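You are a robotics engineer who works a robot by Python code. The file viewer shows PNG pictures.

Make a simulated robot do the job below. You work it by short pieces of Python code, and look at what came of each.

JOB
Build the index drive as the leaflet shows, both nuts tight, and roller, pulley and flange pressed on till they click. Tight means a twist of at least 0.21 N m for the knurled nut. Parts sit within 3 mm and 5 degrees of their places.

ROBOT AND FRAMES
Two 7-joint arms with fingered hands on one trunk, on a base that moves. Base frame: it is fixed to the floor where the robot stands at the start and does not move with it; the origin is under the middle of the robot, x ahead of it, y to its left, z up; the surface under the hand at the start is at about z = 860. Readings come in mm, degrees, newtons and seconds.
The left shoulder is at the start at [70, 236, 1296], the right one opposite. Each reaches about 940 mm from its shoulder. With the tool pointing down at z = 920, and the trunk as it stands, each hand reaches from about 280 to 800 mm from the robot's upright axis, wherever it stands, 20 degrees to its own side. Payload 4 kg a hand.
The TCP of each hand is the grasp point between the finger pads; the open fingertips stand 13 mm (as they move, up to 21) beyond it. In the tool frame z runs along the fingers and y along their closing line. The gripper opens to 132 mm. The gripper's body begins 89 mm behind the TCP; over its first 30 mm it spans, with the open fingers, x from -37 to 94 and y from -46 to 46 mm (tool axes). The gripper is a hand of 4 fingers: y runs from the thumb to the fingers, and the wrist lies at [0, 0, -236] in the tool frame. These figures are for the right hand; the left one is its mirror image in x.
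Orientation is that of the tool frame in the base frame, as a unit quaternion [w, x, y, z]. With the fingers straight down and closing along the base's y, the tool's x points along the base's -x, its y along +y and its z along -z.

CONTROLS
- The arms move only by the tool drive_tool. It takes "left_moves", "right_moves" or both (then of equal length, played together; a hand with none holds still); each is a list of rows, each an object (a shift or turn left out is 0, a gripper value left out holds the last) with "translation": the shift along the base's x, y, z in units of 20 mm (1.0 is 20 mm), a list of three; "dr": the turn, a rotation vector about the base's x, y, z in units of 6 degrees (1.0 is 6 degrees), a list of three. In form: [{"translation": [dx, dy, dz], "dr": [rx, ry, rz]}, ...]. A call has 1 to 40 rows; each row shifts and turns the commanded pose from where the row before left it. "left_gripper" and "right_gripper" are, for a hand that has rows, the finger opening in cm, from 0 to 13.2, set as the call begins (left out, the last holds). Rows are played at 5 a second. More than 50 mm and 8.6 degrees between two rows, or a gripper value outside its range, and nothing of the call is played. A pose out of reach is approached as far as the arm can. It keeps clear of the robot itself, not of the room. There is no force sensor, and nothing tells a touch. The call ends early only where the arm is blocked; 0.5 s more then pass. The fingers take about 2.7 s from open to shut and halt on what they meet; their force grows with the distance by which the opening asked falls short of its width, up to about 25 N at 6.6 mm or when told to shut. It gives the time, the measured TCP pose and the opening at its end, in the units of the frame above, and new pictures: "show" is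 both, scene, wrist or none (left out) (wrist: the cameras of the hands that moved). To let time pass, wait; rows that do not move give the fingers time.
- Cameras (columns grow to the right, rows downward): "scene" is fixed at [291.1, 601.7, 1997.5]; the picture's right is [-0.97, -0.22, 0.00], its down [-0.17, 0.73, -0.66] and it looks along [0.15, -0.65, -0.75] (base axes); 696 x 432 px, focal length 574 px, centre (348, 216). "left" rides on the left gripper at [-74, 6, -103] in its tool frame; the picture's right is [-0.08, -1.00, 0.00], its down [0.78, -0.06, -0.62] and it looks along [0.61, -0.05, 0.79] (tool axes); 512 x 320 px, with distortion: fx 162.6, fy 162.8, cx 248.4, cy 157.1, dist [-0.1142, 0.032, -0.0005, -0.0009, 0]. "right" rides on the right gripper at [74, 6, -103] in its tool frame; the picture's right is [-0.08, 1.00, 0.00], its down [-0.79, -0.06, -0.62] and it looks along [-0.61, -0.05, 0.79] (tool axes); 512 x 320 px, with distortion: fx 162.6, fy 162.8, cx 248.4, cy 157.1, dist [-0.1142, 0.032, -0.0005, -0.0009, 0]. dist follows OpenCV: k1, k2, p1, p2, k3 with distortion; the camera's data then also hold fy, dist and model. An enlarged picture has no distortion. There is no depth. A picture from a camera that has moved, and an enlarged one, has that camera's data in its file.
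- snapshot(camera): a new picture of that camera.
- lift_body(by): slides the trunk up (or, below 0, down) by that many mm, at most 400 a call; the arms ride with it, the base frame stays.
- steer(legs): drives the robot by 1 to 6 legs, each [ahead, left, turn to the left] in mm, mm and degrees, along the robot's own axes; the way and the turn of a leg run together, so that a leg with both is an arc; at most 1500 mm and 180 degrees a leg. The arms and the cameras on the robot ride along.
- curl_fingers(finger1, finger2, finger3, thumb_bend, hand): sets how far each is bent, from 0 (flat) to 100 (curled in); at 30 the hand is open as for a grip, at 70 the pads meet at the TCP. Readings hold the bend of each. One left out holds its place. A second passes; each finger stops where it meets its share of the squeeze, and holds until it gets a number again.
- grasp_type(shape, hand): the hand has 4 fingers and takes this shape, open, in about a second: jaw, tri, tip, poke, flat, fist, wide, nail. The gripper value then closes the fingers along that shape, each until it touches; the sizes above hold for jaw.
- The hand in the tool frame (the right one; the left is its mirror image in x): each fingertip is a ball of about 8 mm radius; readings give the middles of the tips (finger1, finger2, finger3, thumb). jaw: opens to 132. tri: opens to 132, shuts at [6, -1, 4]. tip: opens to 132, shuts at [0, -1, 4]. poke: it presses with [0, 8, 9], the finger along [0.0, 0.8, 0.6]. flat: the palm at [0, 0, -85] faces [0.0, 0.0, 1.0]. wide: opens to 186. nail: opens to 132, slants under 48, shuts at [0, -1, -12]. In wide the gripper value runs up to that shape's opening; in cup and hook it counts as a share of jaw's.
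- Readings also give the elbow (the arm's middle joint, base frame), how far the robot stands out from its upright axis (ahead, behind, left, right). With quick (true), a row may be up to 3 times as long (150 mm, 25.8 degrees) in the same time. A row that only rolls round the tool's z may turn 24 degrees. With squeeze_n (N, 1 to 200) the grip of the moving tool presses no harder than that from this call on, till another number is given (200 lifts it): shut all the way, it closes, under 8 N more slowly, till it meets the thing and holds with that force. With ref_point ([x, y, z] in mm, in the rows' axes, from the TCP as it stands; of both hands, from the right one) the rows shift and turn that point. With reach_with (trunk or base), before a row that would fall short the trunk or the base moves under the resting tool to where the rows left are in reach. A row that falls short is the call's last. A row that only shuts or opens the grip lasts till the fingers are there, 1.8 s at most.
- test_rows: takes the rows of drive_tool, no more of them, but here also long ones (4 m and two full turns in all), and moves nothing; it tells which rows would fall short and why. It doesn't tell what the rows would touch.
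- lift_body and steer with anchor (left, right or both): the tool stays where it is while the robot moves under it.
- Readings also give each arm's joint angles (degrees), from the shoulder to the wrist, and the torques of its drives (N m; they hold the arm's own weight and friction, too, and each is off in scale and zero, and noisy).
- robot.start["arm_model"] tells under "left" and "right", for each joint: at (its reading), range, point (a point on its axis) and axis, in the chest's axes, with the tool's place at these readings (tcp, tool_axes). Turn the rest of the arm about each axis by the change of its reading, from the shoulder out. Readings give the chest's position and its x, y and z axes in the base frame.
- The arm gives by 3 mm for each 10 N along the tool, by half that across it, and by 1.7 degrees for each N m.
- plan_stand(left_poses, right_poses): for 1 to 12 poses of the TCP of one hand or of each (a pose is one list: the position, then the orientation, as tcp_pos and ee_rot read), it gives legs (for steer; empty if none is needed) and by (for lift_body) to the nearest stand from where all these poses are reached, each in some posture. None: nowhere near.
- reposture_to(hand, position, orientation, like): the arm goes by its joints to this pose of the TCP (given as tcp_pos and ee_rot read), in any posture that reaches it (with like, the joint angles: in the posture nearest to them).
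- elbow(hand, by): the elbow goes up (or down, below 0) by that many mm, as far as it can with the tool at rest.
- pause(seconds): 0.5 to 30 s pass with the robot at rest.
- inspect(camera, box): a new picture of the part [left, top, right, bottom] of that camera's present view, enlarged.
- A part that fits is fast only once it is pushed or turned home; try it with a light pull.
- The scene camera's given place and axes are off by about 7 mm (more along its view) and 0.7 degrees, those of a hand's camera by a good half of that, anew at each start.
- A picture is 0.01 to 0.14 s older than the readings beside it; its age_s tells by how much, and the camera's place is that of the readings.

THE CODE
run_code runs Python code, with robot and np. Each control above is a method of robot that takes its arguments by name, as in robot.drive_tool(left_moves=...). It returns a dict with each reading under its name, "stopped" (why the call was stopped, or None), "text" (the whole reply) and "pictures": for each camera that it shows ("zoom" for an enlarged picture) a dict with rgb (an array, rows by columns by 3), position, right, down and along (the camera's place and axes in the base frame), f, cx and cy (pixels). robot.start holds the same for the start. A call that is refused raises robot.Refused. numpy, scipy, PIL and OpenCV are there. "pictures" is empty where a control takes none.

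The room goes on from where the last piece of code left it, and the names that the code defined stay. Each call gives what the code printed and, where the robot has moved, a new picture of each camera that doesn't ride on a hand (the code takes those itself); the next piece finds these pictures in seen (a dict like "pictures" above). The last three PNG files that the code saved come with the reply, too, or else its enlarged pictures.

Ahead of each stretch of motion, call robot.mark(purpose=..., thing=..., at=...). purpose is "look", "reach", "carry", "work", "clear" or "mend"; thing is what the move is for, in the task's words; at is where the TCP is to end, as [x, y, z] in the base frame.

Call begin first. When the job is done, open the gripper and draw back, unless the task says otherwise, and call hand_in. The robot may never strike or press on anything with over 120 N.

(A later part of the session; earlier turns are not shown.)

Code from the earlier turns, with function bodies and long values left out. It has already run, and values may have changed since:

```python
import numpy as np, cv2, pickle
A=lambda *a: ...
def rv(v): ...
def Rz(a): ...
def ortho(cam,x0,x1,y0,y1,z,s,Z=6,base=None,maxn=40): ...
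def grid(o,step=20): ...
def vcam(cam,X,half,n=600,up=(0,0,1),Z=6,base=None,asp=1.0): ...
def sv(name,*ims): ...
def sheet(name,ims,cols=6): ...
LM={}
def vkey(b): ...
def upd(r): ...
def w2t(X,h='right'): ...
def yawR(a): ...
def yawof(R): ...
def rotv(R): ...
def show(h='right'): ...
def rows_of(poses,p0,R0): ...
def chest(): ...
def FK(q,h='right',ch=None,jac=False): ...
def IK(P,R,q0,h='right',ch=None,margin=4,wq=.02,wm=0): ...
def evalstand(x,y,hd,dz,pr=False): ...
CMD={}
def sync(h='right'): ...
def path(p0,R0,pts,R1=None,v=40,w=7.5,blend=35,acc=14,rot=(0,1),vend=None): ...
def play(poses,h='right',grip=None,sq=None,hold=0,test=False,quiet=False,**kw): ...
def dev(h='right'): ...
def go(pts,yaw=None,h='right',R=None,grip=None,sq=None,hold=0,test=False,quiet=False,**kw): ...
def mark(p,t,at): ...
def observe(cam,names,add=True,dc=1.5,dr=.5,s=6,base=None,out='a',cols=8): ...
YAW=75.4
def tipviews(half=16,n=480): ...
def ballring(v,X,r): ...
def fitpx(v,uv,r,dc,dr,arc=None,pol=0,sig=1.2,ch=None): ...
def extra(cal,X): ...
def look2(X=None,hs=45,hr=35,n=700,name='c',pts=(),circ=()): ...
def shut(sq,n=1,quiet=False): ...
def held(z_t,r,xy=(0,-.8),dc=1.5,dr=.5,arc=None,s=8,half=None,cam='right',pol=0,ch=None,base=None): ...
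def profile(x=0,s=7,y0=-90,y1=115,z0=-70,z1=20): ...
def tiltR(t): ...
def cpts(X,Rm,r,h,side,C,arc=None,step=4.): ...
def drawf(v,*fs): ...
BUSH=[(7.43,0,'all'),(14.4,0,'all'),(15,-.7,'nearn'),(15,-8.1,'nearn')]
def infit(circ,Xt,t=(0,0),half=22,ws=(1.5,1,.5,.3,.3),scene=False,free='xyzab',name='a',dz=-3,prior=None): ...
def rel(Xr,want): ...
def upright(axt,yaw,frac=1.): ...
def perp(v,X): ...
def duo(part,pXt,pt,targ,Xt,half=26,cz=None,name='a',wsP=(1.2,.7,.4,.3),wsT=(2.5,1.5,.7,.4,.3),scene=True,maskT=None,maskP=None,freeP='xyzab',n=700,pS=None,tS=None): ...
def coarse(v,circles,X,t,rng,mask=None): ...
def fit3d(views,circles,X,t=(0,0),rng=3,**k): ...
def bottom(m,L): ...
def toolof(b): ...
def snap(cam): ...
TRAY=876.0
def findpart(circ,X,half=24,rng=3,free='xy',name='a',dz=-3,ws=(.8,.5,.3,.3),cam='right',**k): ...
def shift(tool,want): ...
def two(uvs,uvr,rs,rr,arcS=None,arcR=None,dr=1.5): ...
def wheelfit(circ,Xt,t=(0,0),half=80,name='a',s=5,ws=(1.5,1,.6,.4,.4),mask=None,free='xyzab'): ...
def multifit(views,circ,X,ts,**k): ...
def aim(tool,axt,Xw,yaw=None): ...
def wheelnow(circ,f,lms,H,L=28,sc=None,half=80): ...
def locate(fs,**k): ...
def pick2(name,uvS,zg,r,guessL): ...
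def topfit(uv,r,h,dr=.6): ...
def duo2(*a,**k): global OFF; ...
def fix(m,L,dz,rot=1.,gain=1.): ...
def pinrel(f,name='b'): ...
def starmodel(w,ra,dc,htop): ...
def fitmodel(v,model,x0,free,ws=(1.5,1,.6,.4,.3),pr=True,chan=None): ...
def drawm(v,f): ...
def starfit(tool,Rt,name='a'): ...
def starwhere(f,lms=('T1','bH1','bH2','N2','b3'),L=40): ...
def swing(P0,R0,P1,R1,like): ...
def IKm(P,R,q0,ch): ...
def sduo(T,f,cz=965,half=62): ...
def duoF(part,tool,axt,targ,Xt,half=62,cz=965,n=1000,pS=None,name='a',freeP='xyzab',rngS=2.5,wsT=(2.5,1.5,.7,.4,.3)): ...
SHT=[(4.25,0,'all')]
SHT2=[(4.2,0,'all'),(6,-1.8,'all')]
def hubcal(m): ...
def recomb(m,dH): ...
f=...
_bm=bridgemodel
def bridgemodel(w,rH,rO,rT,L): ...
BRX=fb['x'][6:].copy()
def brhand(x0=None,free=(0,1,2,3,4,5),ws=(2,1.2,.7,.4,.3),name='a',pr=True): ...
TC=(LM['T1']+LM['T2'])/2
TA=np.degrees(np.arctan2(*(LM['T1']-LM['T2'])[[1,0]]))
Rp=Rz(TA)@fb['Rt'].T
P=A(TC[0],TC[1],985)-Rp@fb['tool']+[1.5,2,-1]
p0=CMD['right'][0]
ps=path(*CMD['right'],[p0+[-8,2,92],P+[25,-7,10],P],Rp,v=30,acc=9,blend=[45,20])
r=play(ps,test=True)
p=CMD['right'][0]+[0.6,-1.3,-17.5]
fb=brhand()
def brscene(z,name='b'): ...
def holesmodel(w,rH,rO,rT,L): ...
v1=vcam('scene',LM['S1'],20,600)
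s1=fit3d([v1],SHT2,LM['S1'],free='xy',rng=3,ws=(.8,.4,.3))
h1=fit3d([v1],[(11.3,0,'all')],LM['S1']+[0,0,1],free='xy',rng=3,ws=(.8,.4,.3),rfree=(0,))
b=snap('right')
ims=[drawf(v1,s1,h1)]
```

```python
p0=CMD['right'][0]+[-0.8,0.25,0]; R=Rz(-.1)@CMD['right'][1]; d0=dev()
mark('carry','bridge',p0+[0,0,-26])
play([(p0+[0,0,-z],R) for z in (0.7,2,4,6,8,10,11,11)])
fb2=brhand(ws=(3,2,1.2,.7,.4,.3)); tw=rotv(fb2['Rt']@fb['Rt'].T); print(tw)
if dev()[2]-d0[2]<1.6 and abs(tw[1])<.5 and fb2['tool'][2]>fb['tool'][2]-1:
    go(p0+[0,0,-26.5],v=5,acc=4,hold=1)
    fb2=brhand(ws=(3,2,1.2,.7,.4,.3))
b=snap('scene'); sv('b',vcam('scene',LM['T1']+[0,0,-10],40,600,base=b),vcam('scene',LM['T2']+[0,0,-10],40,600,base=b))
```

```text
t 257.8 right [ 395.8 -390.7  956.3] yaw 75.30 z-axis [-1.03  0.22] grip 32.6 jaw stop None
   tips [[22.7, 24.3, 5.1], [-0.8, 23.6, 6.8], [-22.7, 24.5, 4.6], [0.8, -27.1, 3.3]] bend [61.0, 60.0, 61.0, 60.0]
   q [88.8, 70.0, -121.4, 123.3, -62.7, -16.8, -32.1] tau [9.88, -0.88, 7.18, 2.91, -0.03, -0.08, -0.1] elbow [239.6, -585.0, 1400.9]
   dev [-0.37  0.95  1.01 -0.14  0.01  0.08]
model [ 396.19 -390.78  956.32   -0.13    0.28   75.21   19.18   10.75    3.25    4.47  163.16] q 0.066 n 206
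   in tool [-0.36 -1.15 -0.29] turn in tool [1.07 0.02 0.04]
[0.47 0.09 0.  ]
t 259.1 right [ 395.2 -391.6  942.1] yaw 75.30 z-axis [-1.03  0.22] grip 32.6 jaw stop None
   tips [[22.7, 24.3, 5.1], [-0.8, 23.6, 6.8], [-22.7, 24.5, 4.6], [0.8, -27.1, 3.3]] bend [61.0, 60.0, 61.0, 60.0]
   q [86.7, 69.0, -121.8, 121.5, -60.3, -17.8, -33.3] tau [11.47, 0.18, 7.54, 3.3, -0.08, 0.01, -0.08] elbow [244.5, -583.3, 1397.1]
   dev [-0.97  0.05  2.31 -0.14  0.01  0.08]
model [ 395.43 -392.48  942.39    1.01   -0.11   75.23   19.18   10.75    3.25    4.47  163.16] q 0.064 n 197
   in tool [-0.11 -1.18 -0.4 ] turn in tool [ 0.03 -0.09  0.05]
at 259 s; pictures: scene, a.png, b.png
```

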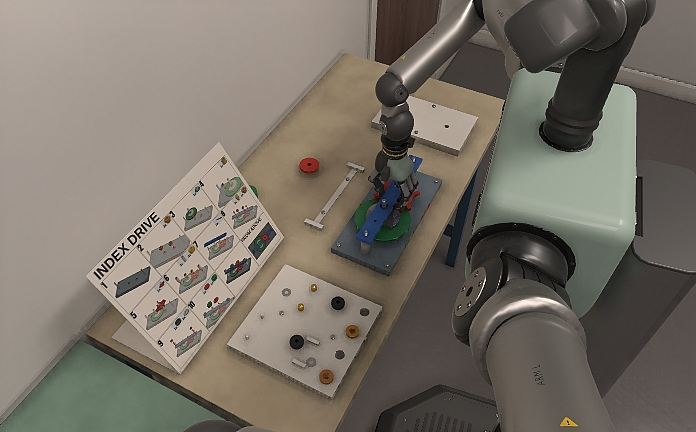

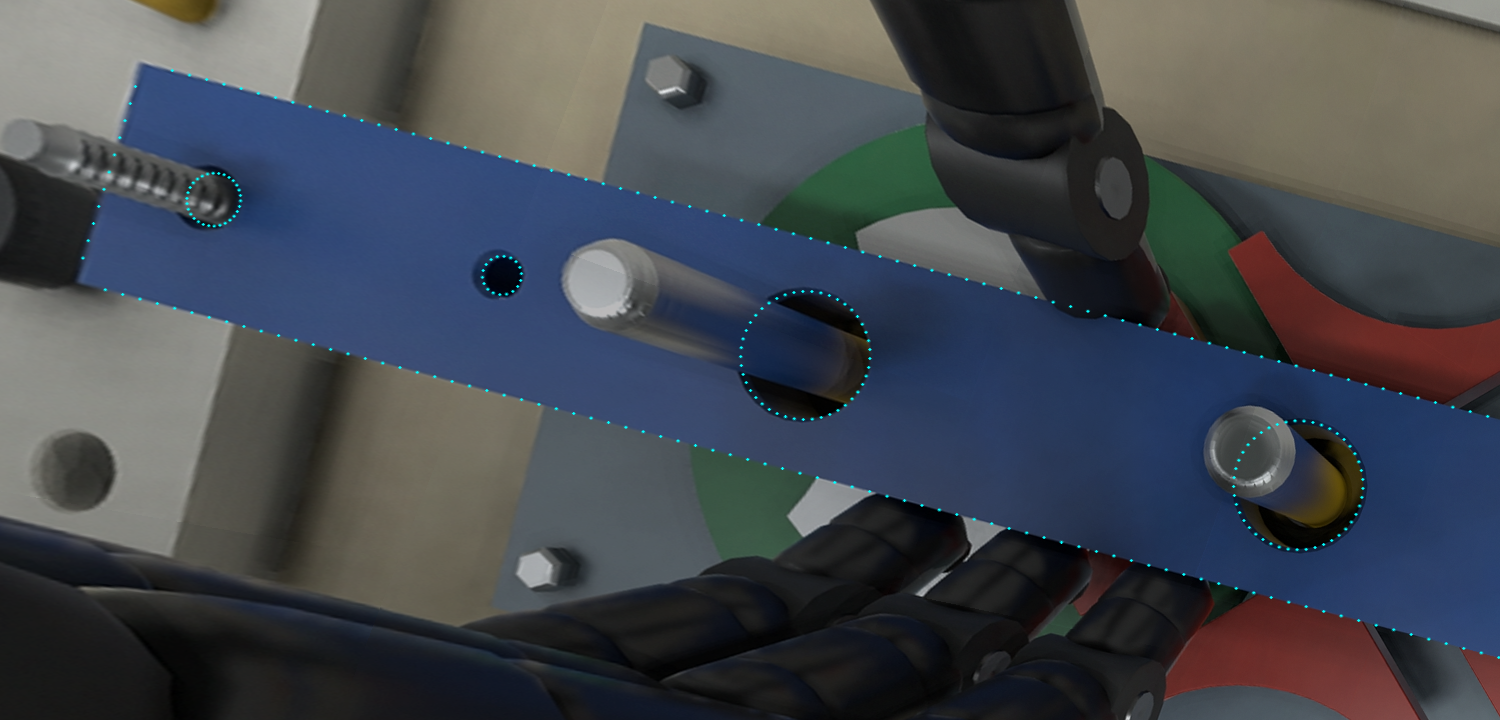

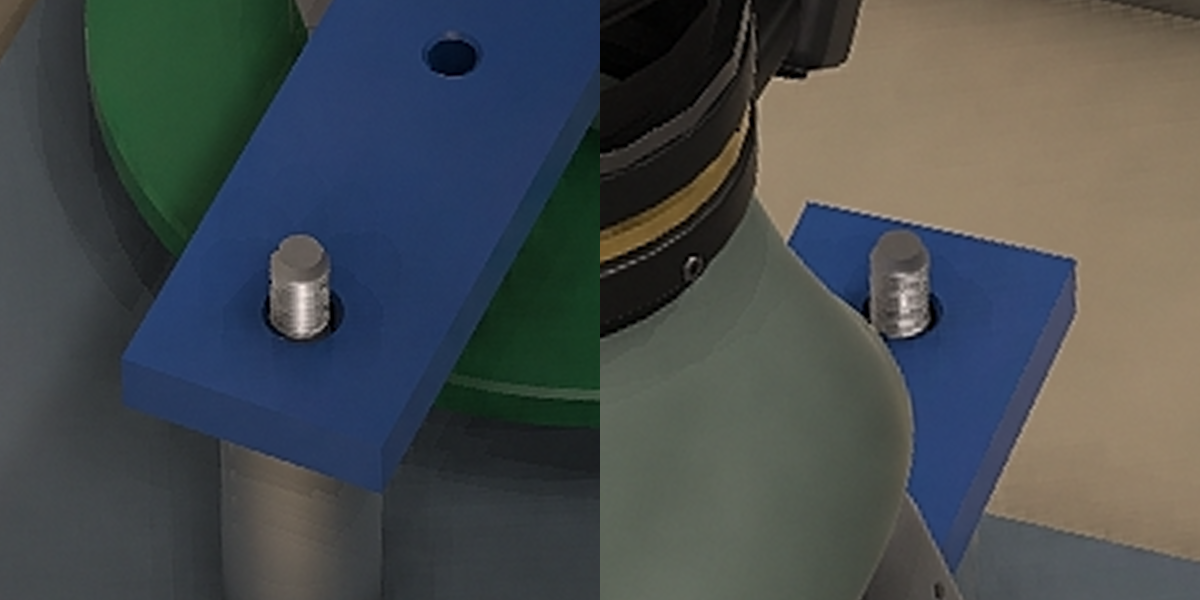

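```python
b=snap('scene'); br=snap('right')
ims=[]
for X in ([543.7,-60.3,885],[528.2,-118.5,885],LM['N2']-[0,0,8]):
    ims.append(vcam('scene',A(X),22,500,base=b))
for X in ([543.7,-60.3,885],[528.2,-118.5,885],LM['N2']-[0,0,8]):
    ims.append(vcam('right',A(X),22,500,base=br))
sheet('a',ims,3)
o=ortho('scene',350,690,-190,140,TRAY,3.5,base=b); sv('b',grid(o))
```

```text
at 259 s; pictures: a.png, b.png
```

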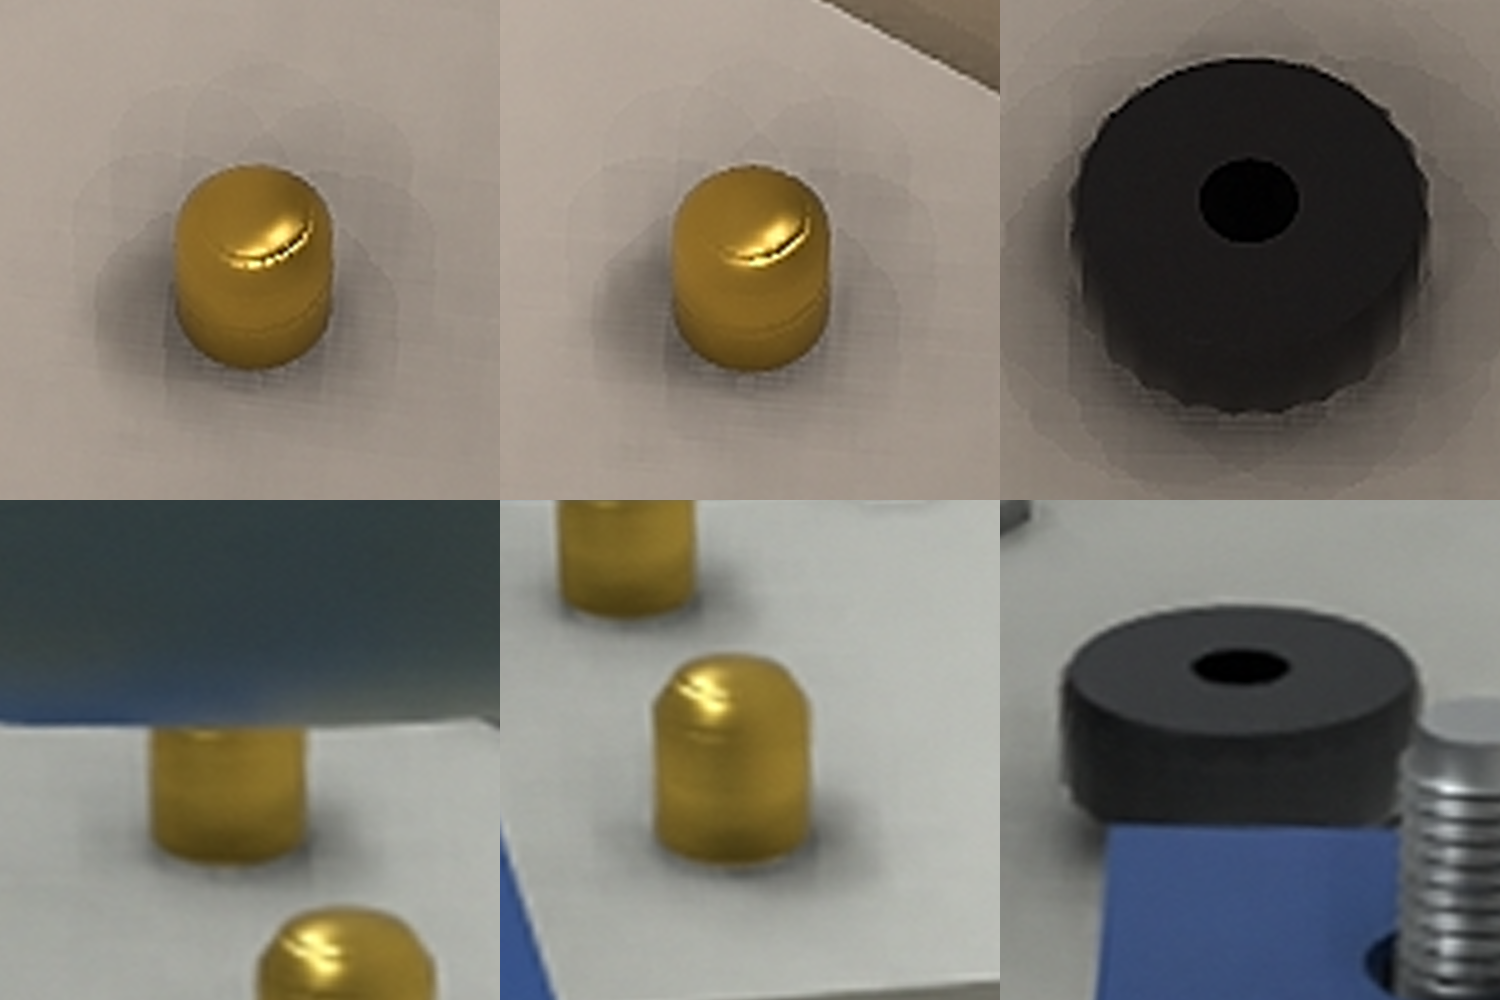

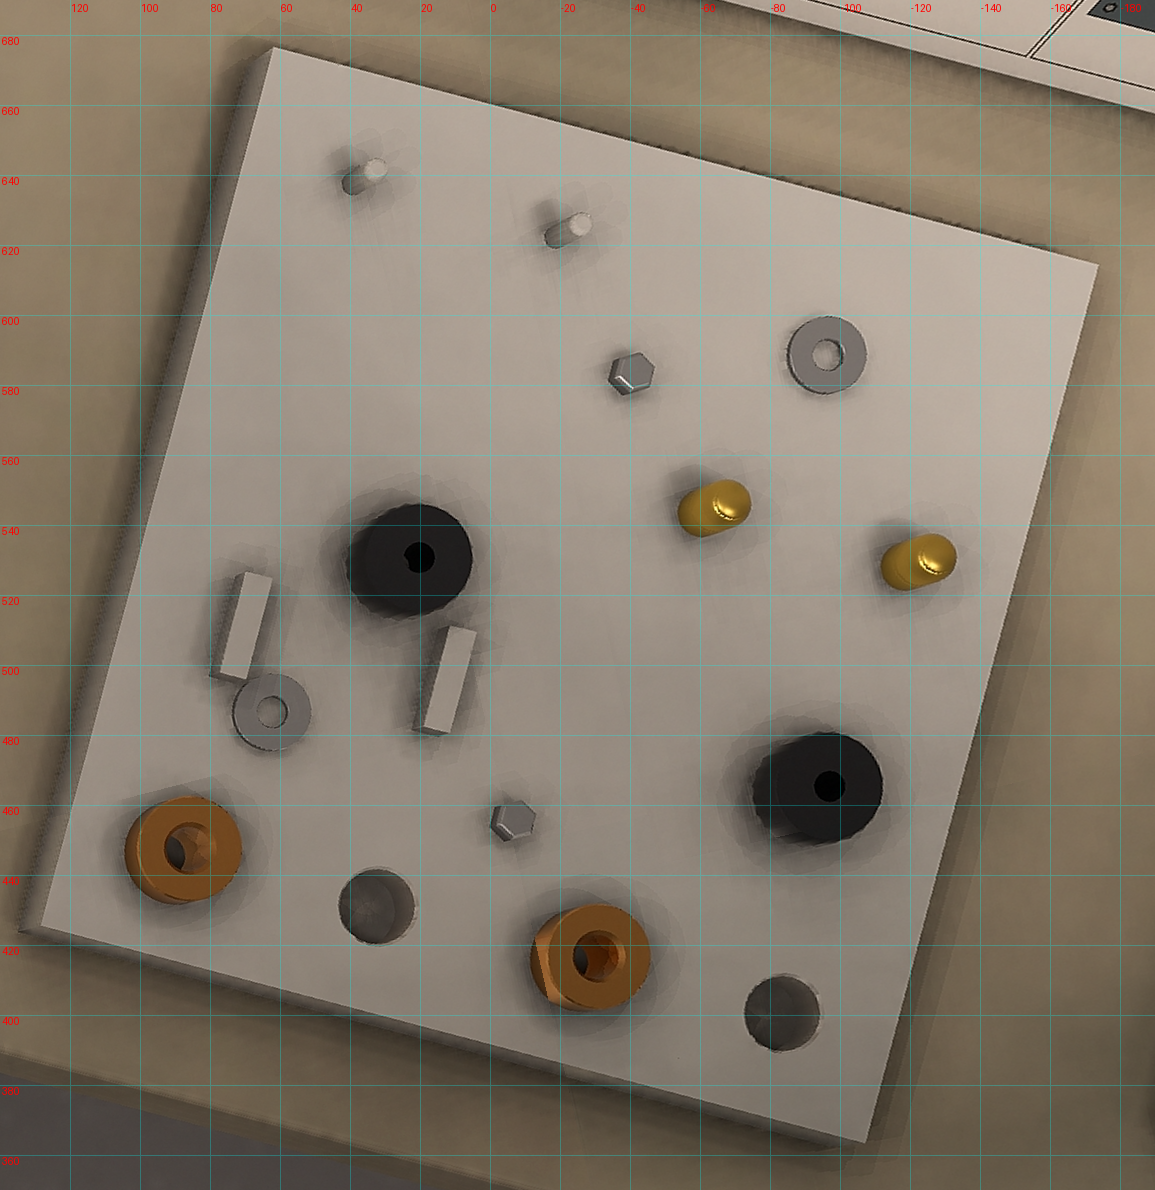

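```python
p0=CMD['right'][0].copy()
mark('clear','bridge',p0+[0,0,60])
play([],grip=54,hold=3,quiet=True)
H=A(415.7+.5,-26+2,904)
ps=path(*CMD['right'],[p0+[0,0,62],H+[0,-50,90],H+[0,0,45]],yawR(YAW),v=44,blend=[14,45])
r=play(ps,test=True)
print(np.round([p for p,R in ps]))
if 'every row' in r['text']:
    mark('reach','bushing',[H[0],H[1],872])
    play(ps,quiet=True)
    upd(robot.grasp_type(shape='nail',hand='right'))
    go(H,grip=38,v=6,acc=3,hold=1)
    print(BUSH)
    g=findpart(BUSH[:2],LM['b3']+[0,2,0],half=24,rng=5,free='xyz',dz=-5)
    fs_=brscene(942); 
```

```text
14 every row is in reach
right fingertips at the last pose, as now bent (base frame): [[376.0, -37.0, 944.0], [381.0, -15.0, 945.0], [388.0, 7.0, 945.0], [451.0, -33.0, 946.0]]
[[ 396. -392.  946.]
 [ 396. -392.  965.]
 [ 396. -389.  997.]
 [ 399. -350. 1001.]
 [ 401. -310. 1000.]
 [ 404. -270.  999.]
 [ 406. -229.  998.]
 [ 409. -189.  997.]
 [ 411. -149.  996.]
 [ 414. -109.  994.]
 [ 416.  -70.  984.]
 [ 416.  -43.  966.]
 [ 416.  -29.  953.]
 [ 416.  -24.  949.]]
t 268.3 right [414.3 -24.2 905.2] yaw 75.05 z-axis [0. 0.] grip 38.2 nail stop None
   tips [[22.3, 102.9, -12.9], [-0.5, 27.2, -11.0], [-23.2, 100.8, -10.8], [0.3, -30.1, -11.9]] bend [0.0, 63.0, 2.0, 44.0]
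   q [82.0, 1.5, -119.0, 107.1, -64.0, -16.1, 22.8] tau [16.14, -1.24, 7.6, 2.72, -0.03, -0.01, -0.06] elbow [469.7, -272.4, 1345.5]
   dev [-1.9  -0.2   1.2   0.   -0.   -0.35]
[(7.43, 0, 'all'), (14.4, 0, 'all'), (15, -0.7, 'nearn'), (15, -8.1, 'nearn')]
fit [414.4  -25.33 885.64] lean [0. 0.] r [ 7.43 14.4 ] h [0. 0.] q 0.035 n 166
   in tool [ 0.9  -0.59 20.22] tcp [414.07 -24.28 905.86] cmd [416.2 -24.  904. ]
model [ 395.76 -393.79  942.      0.      0.     75.21   19.18   10.75    3.25    4.47  163.16] q 0.131 n 166
at 268 s; pictures: scene, a.png, b.png
```

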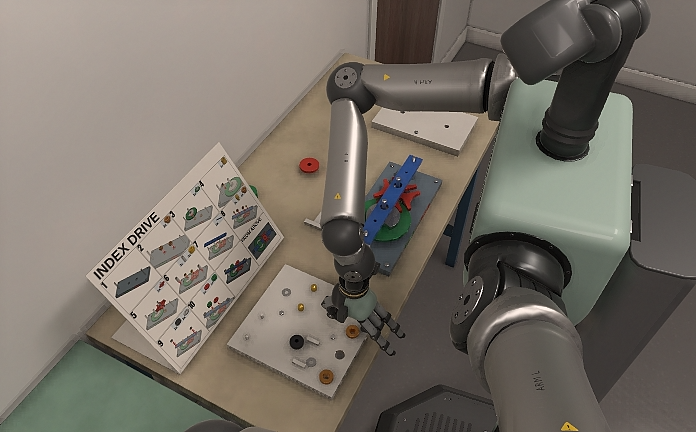

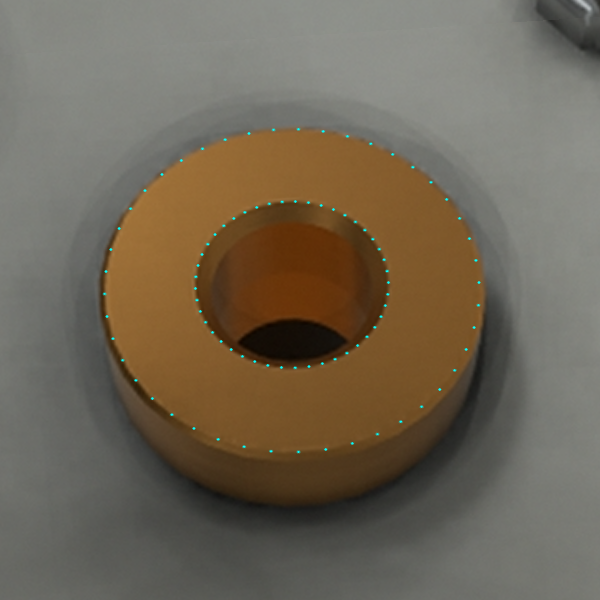

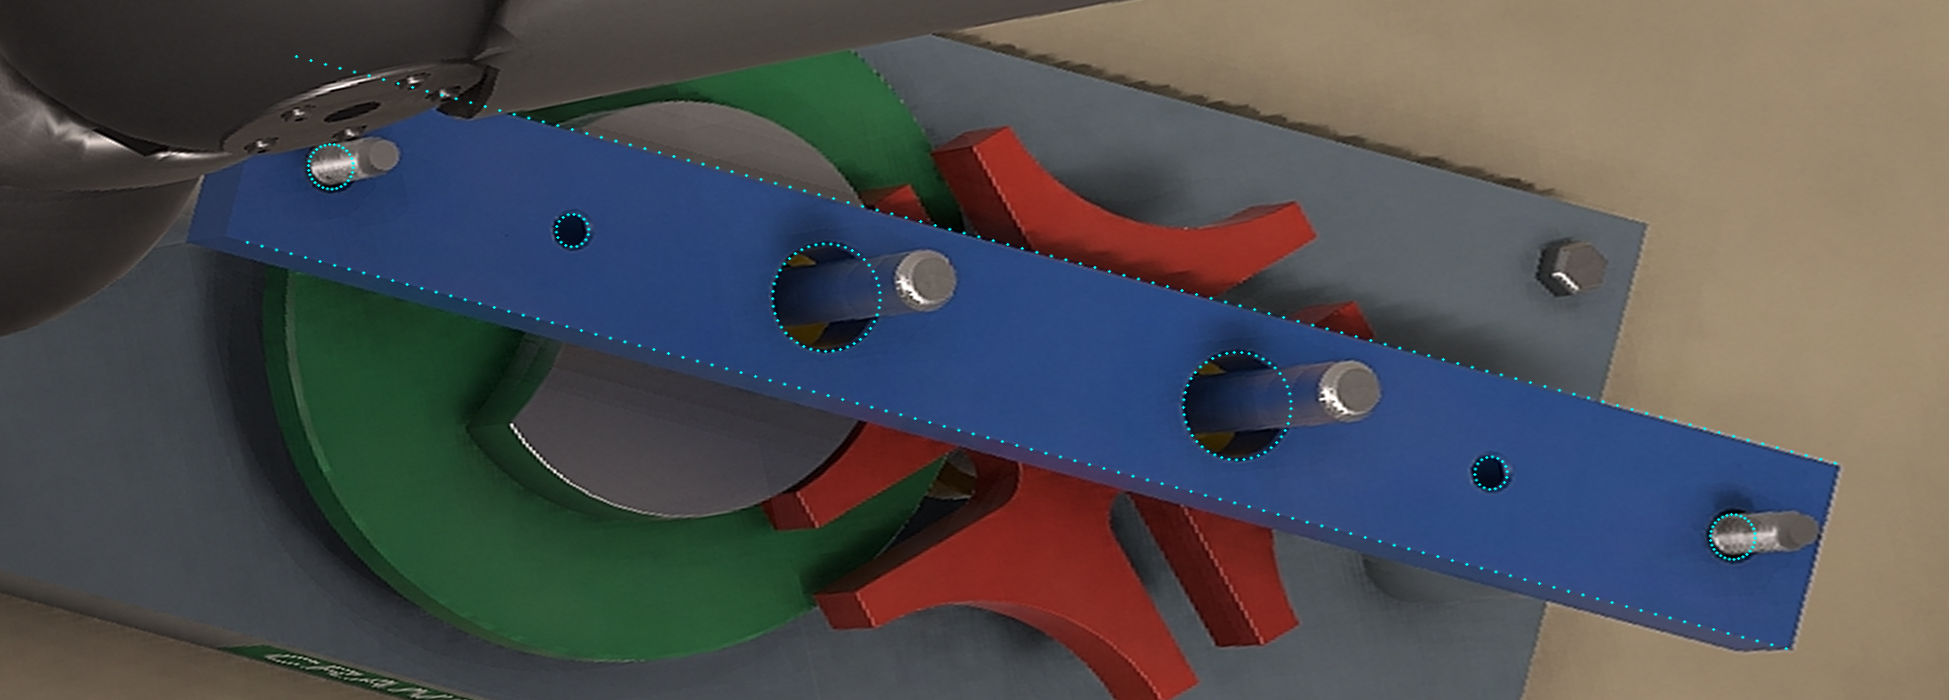

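```python
def pickflat(g,circ,zc,sq,thing,to,lift=(1.5,3.2,5.2,9,15,21,24,24),n=4,half=24,tol=1.6,fcirc=None):
    global f
    d=shift(g['tool'],(0,-.8)); p=CMD['right'][0]+d
    go([p+[0,0,-12],A(p[0],p[1],zc)],v=12,acc=6,blend=8,hold=1)
    g=findpart(circ,g['X'],half=half,rng=3,free='xyz',dz=-5)
    if abs(g['tool'][0])<tol and abs(g['tool'][1]+.8)<2.2:
        shut(sq,n)
        p=CMD['right'][0].copy()
        mark('carry',thing,to)
        play([(p+[0,0,z],CMD['right'][1]) for z in lift])
        f=infit(fcirc or circ,g['tool'],(0,0),half=half,scene=False,dz=-5,name='b')
    else: print('NOT GRIPPED')
    return g
g=pickflat(g,BUSH[:2],871.7,8,'bushing',LM['S2'],n=5,fcirc=BUSH)
```

```text
t 269.6 right [413.3 -24.  873.5] yaw 75.05 z-axis [0. 0.] grip 38.2 nail stop None
   tips [[22.3, 102.9, -12.9], [-0.5, 27.2, -11.0], [-23.1, 100.9, -9.7], [-0.3, -28.5, -12.2]] bend [1.0, 63.0, 2.0, 45.0]
   q [78.5, 0.9, -121.4, 102.8, -61.3, -18.1, 19.3] tau [14.87, -2.26, 6.97, 1.81, -0.04, -0.11, -0.04] elbow [468.2, -269.6, 1322.5]
   dev [-2.46  0.81  1.8   0.   -0.   -0.35]
fit [414.87 -24.64 886.63] lean [0. 0.] r [ 7.43 14.4 ] h [0. 0.] q 0.024 n 177
   in tool [ -0.09  -0.75 -11.61] tcp [414.14 -24.55 875.02] cmd [415.76 -24.81 871.7 ]
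t 271.3 right [413.4 -24.2 873.2] yaw 75.05 z-axis [ 0.16 -0.02] grip 25.0 nail stop None
   tips [[22.5, 89.3, -0.6], [-0.2, 19.4, -11.9], [-22.3, 89.1, -2.0], [-0.4, -24.6, -12.6]] bend [15.0, 69.0, 15.0, 50.0]
   q [78.5, 0.9, -121.5, 102.9, -61.2, -18.2, 19.3] tau [15.54, -2.35, 7.95, 2.28, 0.04, -0.11, -0.05] elbow [468.2, -269.6, 1322.5]
   dev [-2.36  0.61  1.5  -0.02 -0.16 -0.35]
t 273.1 right [415.1 -24.4 896.8] yaw 75.05 z-axis [ 0.07 -0.09] grip 24.4 nail stop None
   tips [[23.4, 78.4, 4.7], [-0.2, 19.4, -11.9], [-23.0, 86.0, 0.3], [-0.4, -24.6, -12.6]] bend [26.0, 69.0, 16.0, 50.0]
   q [80.8, 1.6, -119.3, 106.1, -63.6, -17.0, 21.8] tau [16.25, -2.41, 8.16, 1.84, -0.12, 0.1, -0.12] elbow [470.0, -271.8, 1339.6]
   dev [-0.66  0.41  1.1  -0.09 -0.07 -0.35]
fit [415.29 -24.34 908.87] lean [ 1.19 -0.16] r [ 7.43 14.4  15.   15.  ] h [ 0.   0.  -0.7 -8.1] q 0.035 n 223
   in tool [ -0.35  -1.54 -11.54] lean in tool [-0.17 -1.21]
at 273 s; pictures: scene, a.png, b.png
```

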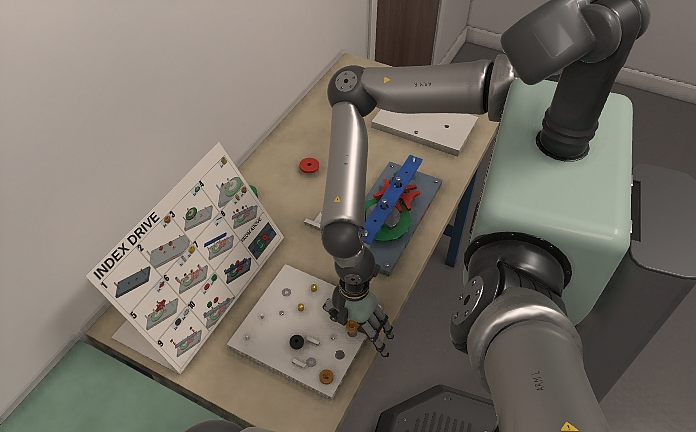

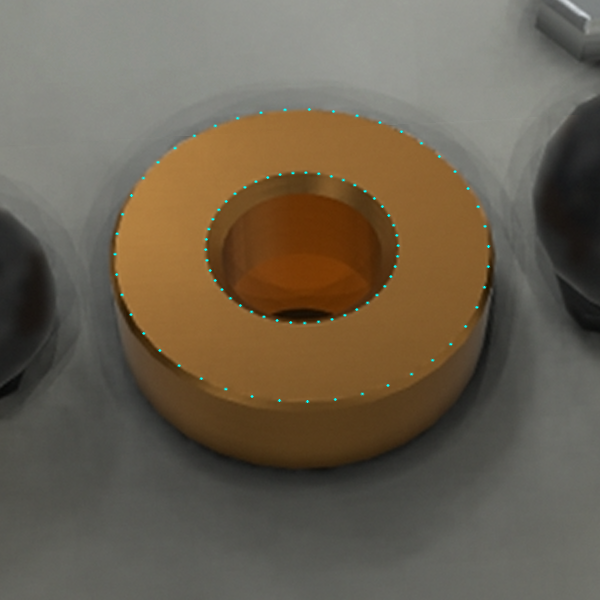

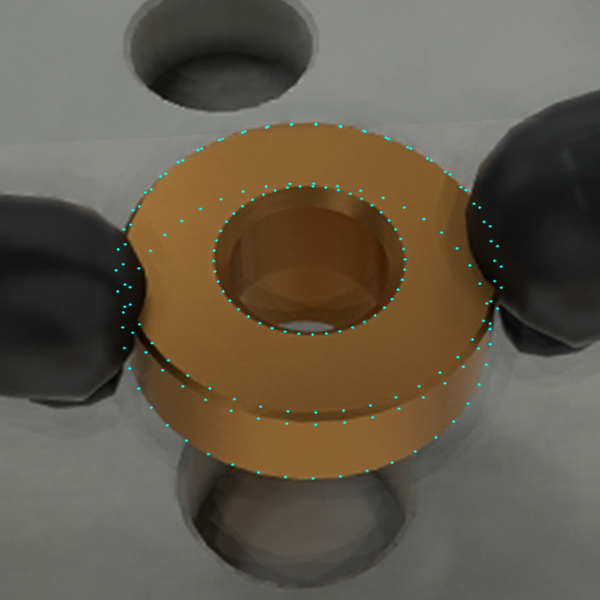

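```python
def shafts(names=('S1','S2'),name='c'):
    b=snap('scene'); ims=[]
    for nm in names:
        v=vcam('scene',LM[nm]+[0,0,-12],30,600,base=b); ft=fit3d([v],SHT,LM[nm],free='xy',rng=3,ws=(.8,.4,.3)); LM[nm]=ft['X']; ims.append(drawf(v,ft))
    sv(name,*ims)
shafts()
Rp=upright(f['axt'],YAW)
P=LM['S2']+[0,0,17+28]-Rp@f['tool']+[1.5,1,-2]
p0=CMD['right'][0]
ps=path(*CMD['right'],[p0+[-2,-35,100],P+[4,55,4],P],Rp,v=44,blend=[45,30],rot=(.1,.8))
r=play(ps,test=True)
if 'every row' in r['text']:
    mark('carry','bushing',P)
    play(ps,hold=1)
    m=duoF(BUSH,f['tool'],f['axt'],SHT2,LM['S2'],half=38,cz=988,n=800,rngS=4,wsT=(1.2,.7,.4,.3)); print('bottom',bottom(m,17))
```

```text
fit [ 407.44 -350.13  968.  ] lean [0. 0.] r [4.25] h [0.] q 0.080 n 78
fit [ 385.82 -432.9   968.  ] lean [0. 0.] r [4.25] h [0.] q 0.058 n 75
14 every row is in reach
right fingertips at the last pose, as now bent (base frame): [[304.0, -434.0, 994.0], [366.0, -426.0, 1010.0], [307.0, -387.0, 998.0], [408.0, -437.0, 1013.0]]
t 277.0 right [ 385.8 -431.7 1000.4] yaw 75.21 z-axis [ 1.1  -0.31] grip 22.3 nail stop None
   tips [[23.4, 78.4, 4.7], [0.0, 18.2, -10.7], [-23.0, 86.0, 0.3], [0.4, -22.8, -11.0]] bend [26.0, 70.0, 16.0, 51.0]
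   q [102.1, 81.4, -123.8, 128.6, -70.7, -13.0, -36.7] tau [7.24, -4.02, 7.37, 1.99, -0.04, 0.04, -0.05] elbow [172.6, -599.3, 1406.6]
   dev [-0.19  0.18  0.97 -0.17  0.11 -0.19]
 hand part  fit [ 388.38 -430.37 1008.36] lean [12.69 -3.59] r [ 7.43 14.4  15.   15.  ] h [ 0.   0.  -0.7 -8.1] q 0.040 n 208
 hand targetfit [ 385.65 -433.05  968.99] lean [0. 0.] r [4.2 6. ] h [ 0.  -1.8] q 0.084 n 160
 scene part fit [ 388.31 -432.61 1007.37] lean [12.69 -3.59] r [ 7.43 14.4  15.   15.  ] h [ 0.   0.  -0.7 -8.1] q 0.074 n 201
 D hand [ 2.74  2.68 39.37] scene [ 2.49  0.29 39.37] both [ 2.31  1.72 40.72] lean [12.58 -3.56] tool [-0.76 -3.61 -7.87]
bottom [-1.42  2.78 24.17]
at 277 s; pictures: scene, c.png, a.png
```

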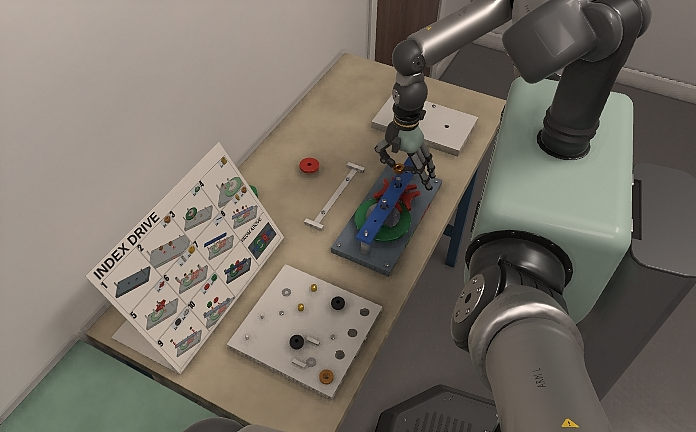

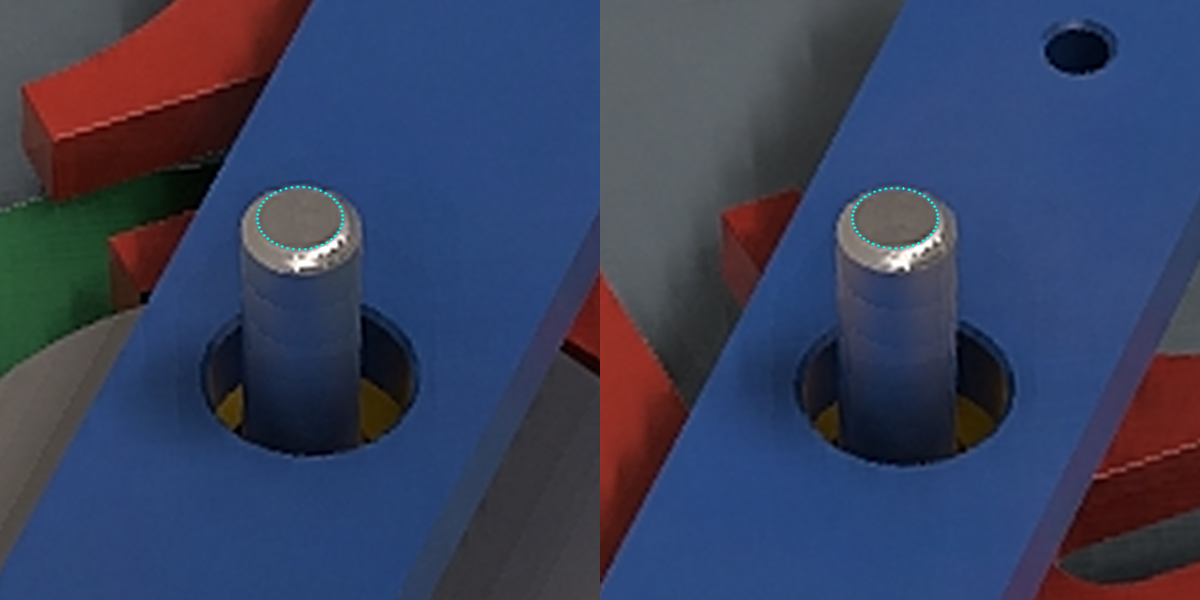

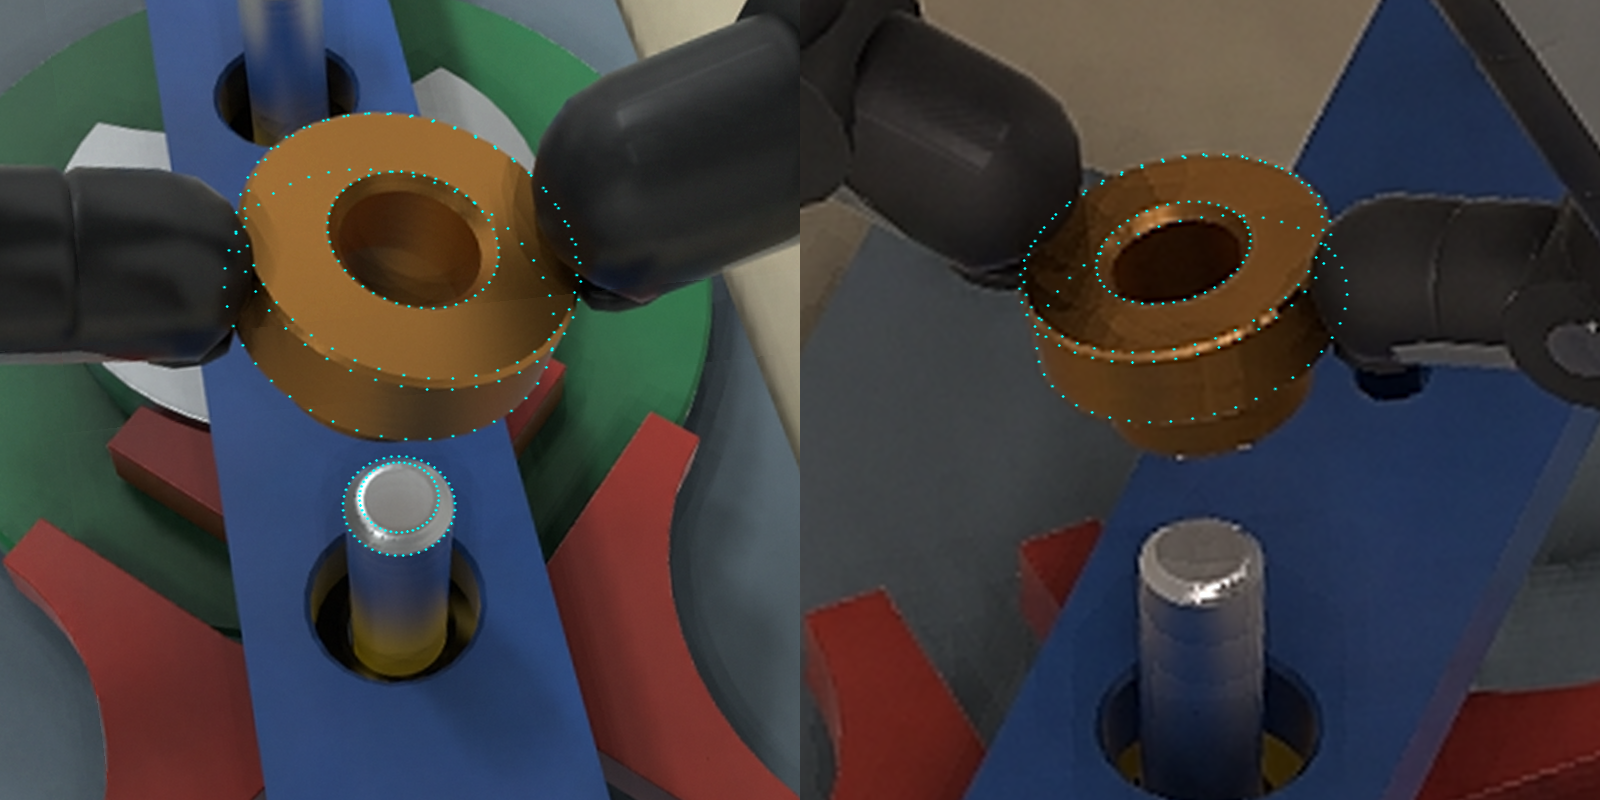

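```python
p,R=fix(m,17,-19)
ps=path(*CMD['right'],[p],R,v=4,acc=2.5,w=2.6)
r=play(ps,test=True)
# the bridge hole as a stand-in for the hidden shaft tip
HOLB=[(11.1,-24.2,'near')]
ft=m['ft']; fh=fit3d([m['vh']],HOLB,ft['X'],free='xy',rng=2.5,ws=(.8,.4,.3)); dH=fh['X']-ft['X']; print(dH); sv('b',drawf(m['vh'],ft,fh))
if 'every row' in r['text']:
    mark('carry','bushing',p+[0,0,-28])
    play(ps,hold=1)
    m=duoF(BUSH,m['tool'],m['axt'],HOLB,LM['S2'],half=36,cz=968,n=800,rngS=4,wsT=(1.2,.7,.4,.3))
    recomb(m,dH); print('bottom',bottom(m,17))
```

```text
7 every row is in reach
right fingertips at the last pose, as now bent (base frame): [[307.0, -437.0, 957.0], [365.0, -428.0, 987.0], [309.0, -390.0, 959.0], [403.0, -438.0, 997.0]]
fit [ 385.19 -432.27  968.99] lean [0. 0.] r [11.1] h [-24.2] q 0.108 n 30
[-0.45  0.77  0.  ]
t 278.9 right [ 385.  -433.   981.6] yaw 75.33 z-axis [13.81 -3.56] grip 21.9 nail stop None
   tips [[23.4, 78.4, 4.7], [0.0, 18.2, -10.7], [-23.0, 86.0, 0.3], [0.3, -23.5, -11.9]] bend [26.0, 69.0, 16.0, 51.0]
   q [96.8, 90.2, -126.7, 134.7, -56.7, -31.2, -45.6] tau [4.44, -2.28, 6.82, 2.94, 0.38, -0.36, -0.09] elbow [115.8, -603.8, 1390.2]
   dev [-0.53  1.13  1.29  0.11 -0.17 -0.07]
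 hand part  fit [ 383.78 -431.89  990.49] lean [-3.2   0.22] r [ 7.43 14.4  15.   15.  ] h [ 0.   0.  -0.7 -8.1] q 0.049 n 210
 hand targetfit [ 384.2  -432.67  970.06] lean [0. 0.] r [11.1] h [-24.2] q 0.085 n 30
 scene part fit [ 385.04 -434.41  988.44] lean [-3.2   0.22] r [ 7.43 14.4  15.   15.  ] h [ 0.   0.  -0.7 -8.1] q 0.076 n 198
 D hand [-0.42  0.78 20.44] scene [-0.78 -1.51 20.44] both [-1.03 -0.11 21.71] lean [-3.2   0.22] tool [-0.84 -2.71 -7.7 ]
bottom [-0.39  0.36  5.07]
at 279 s; pictures: scene, b.png, a.png
```

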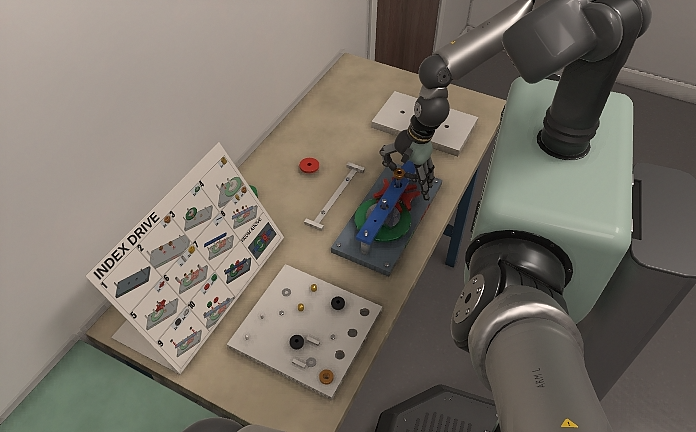

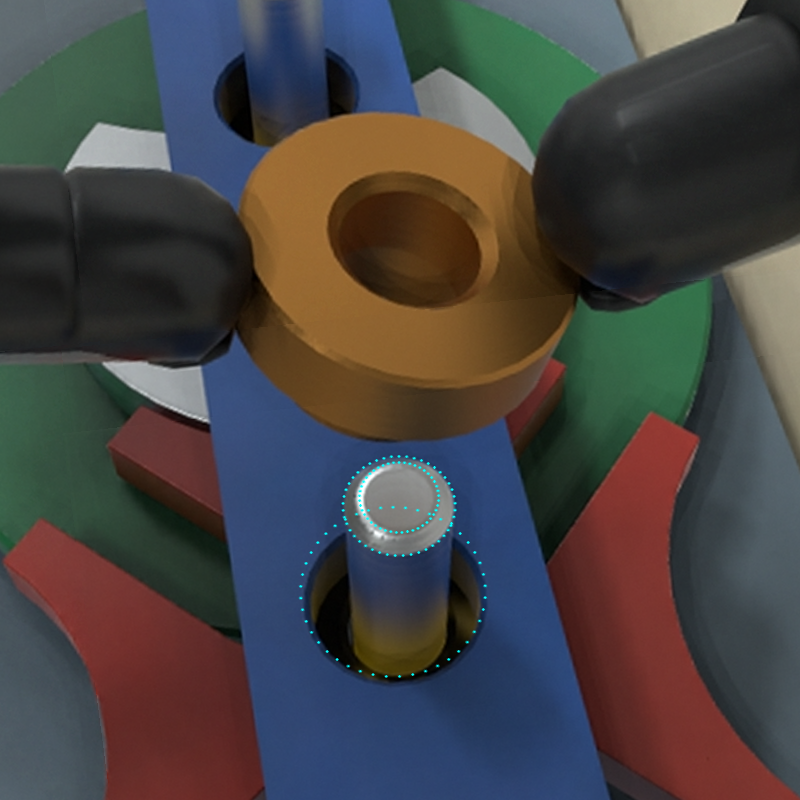

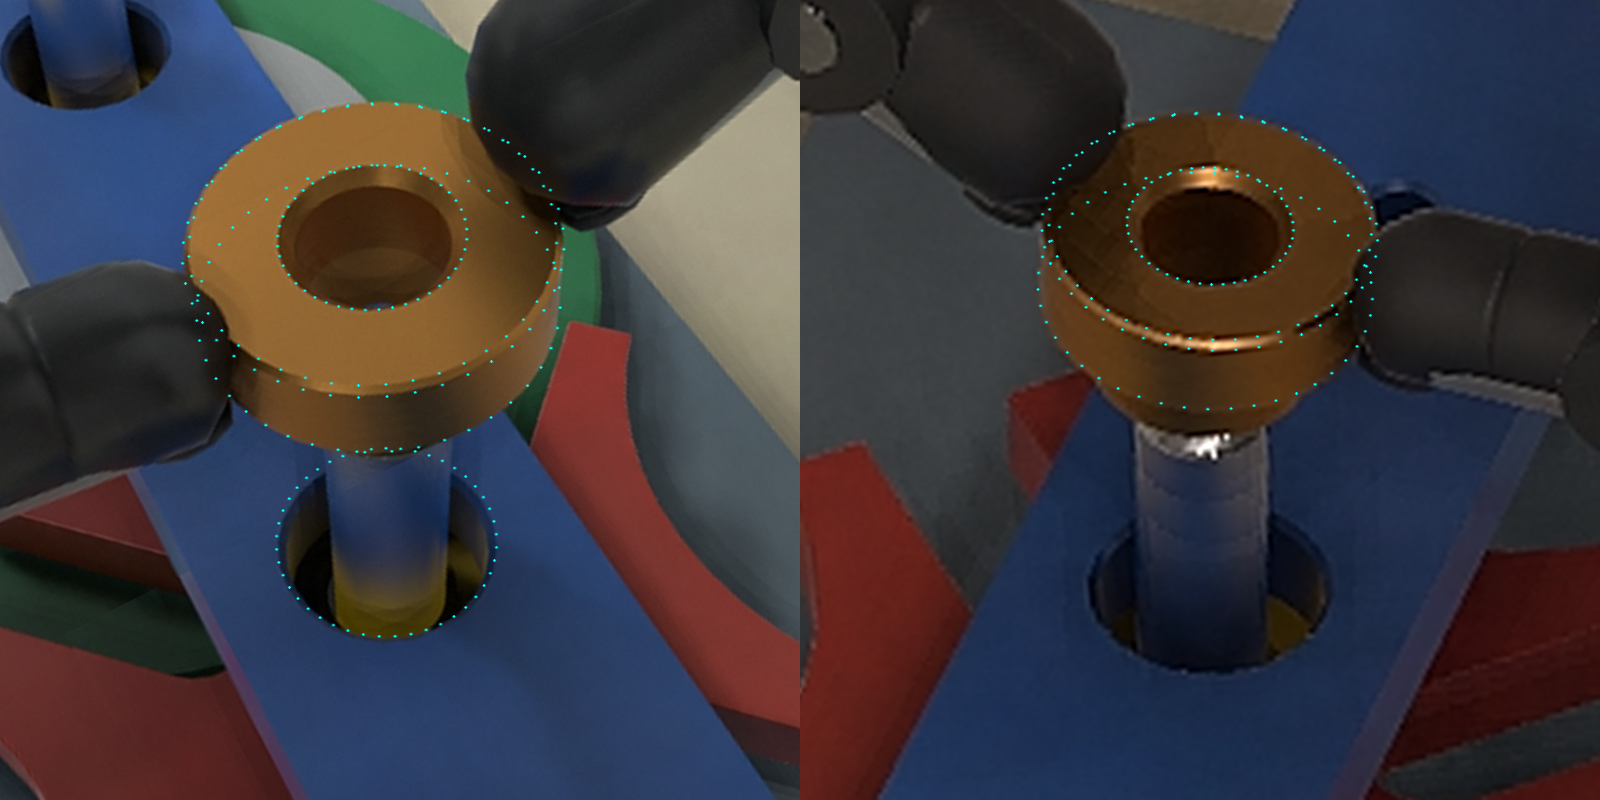

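```python
p,R=fix(m,17,0,rot=.85); d0=dev()
play([(p+[0,0,-z],R) for z in (1.5,4,7,10.5,14.5,18.5,22,24,24)])
m2=duoF(BUSH,m['tool'],m['axt'],HOLB,LM['S2'],half=36,cz=958,n=800,rngS=4,wsT=(1.2,.7,.4,.3))
```

```text
t 280.8 right [ 385.3 -432.5  955.1] yaw 75.43 z-axis [11.18 -3.47] grip 21.9 nail stop None
   tips [[23.4, 78.4, 4.7], [0.0, 18.2, -10.7], [-23.0, 86.0, 0.3], [0.3, -23.5, -11.9]] bend [26.0, 69.0, 16.0, 51.0]
   q [93.6, 85.5, -127.7, 130.7, -53.9, -30.1, -45.3] tau [6.23, -1.96, 6.21, 3.15, 0.28, -0.35, -0.12] elbow [145.5, -602.1, 1390.5]
   dev [-1.05  2.02 -1.28  0.02 -0.19 -0.1 ]
 hand part  fit [ 386.67 -431.84  965.5 ] lean [-0.53 -0.07] r [ 7.43 14.4  15.   15.  ] h [ 0.   0.  -0.7 -8.1] q 0.039 n 206
 hand targetfit [ 385.87 -433.11  968.97] lean [0. 0.] r [11.1] h [-24.2] q 0.045 n 30
 scene part fit [ 385.8  -433.9   964.53] lean [-0.53 -0.07] r [ 7.43 14.4  15.   15.  ] h [ 0.   0.  -0.7 -8.1] q 0.062 n 191
 D hand [ 0.81  1.27 -3.47] scene [-0.02 -1.   -3.47] both [-0.05  0.33 -2.09] lean [-0.53 -0.07] tool [-0.93 -2.74 -7.76]
at 281 s; pictures: scene, a.png
```

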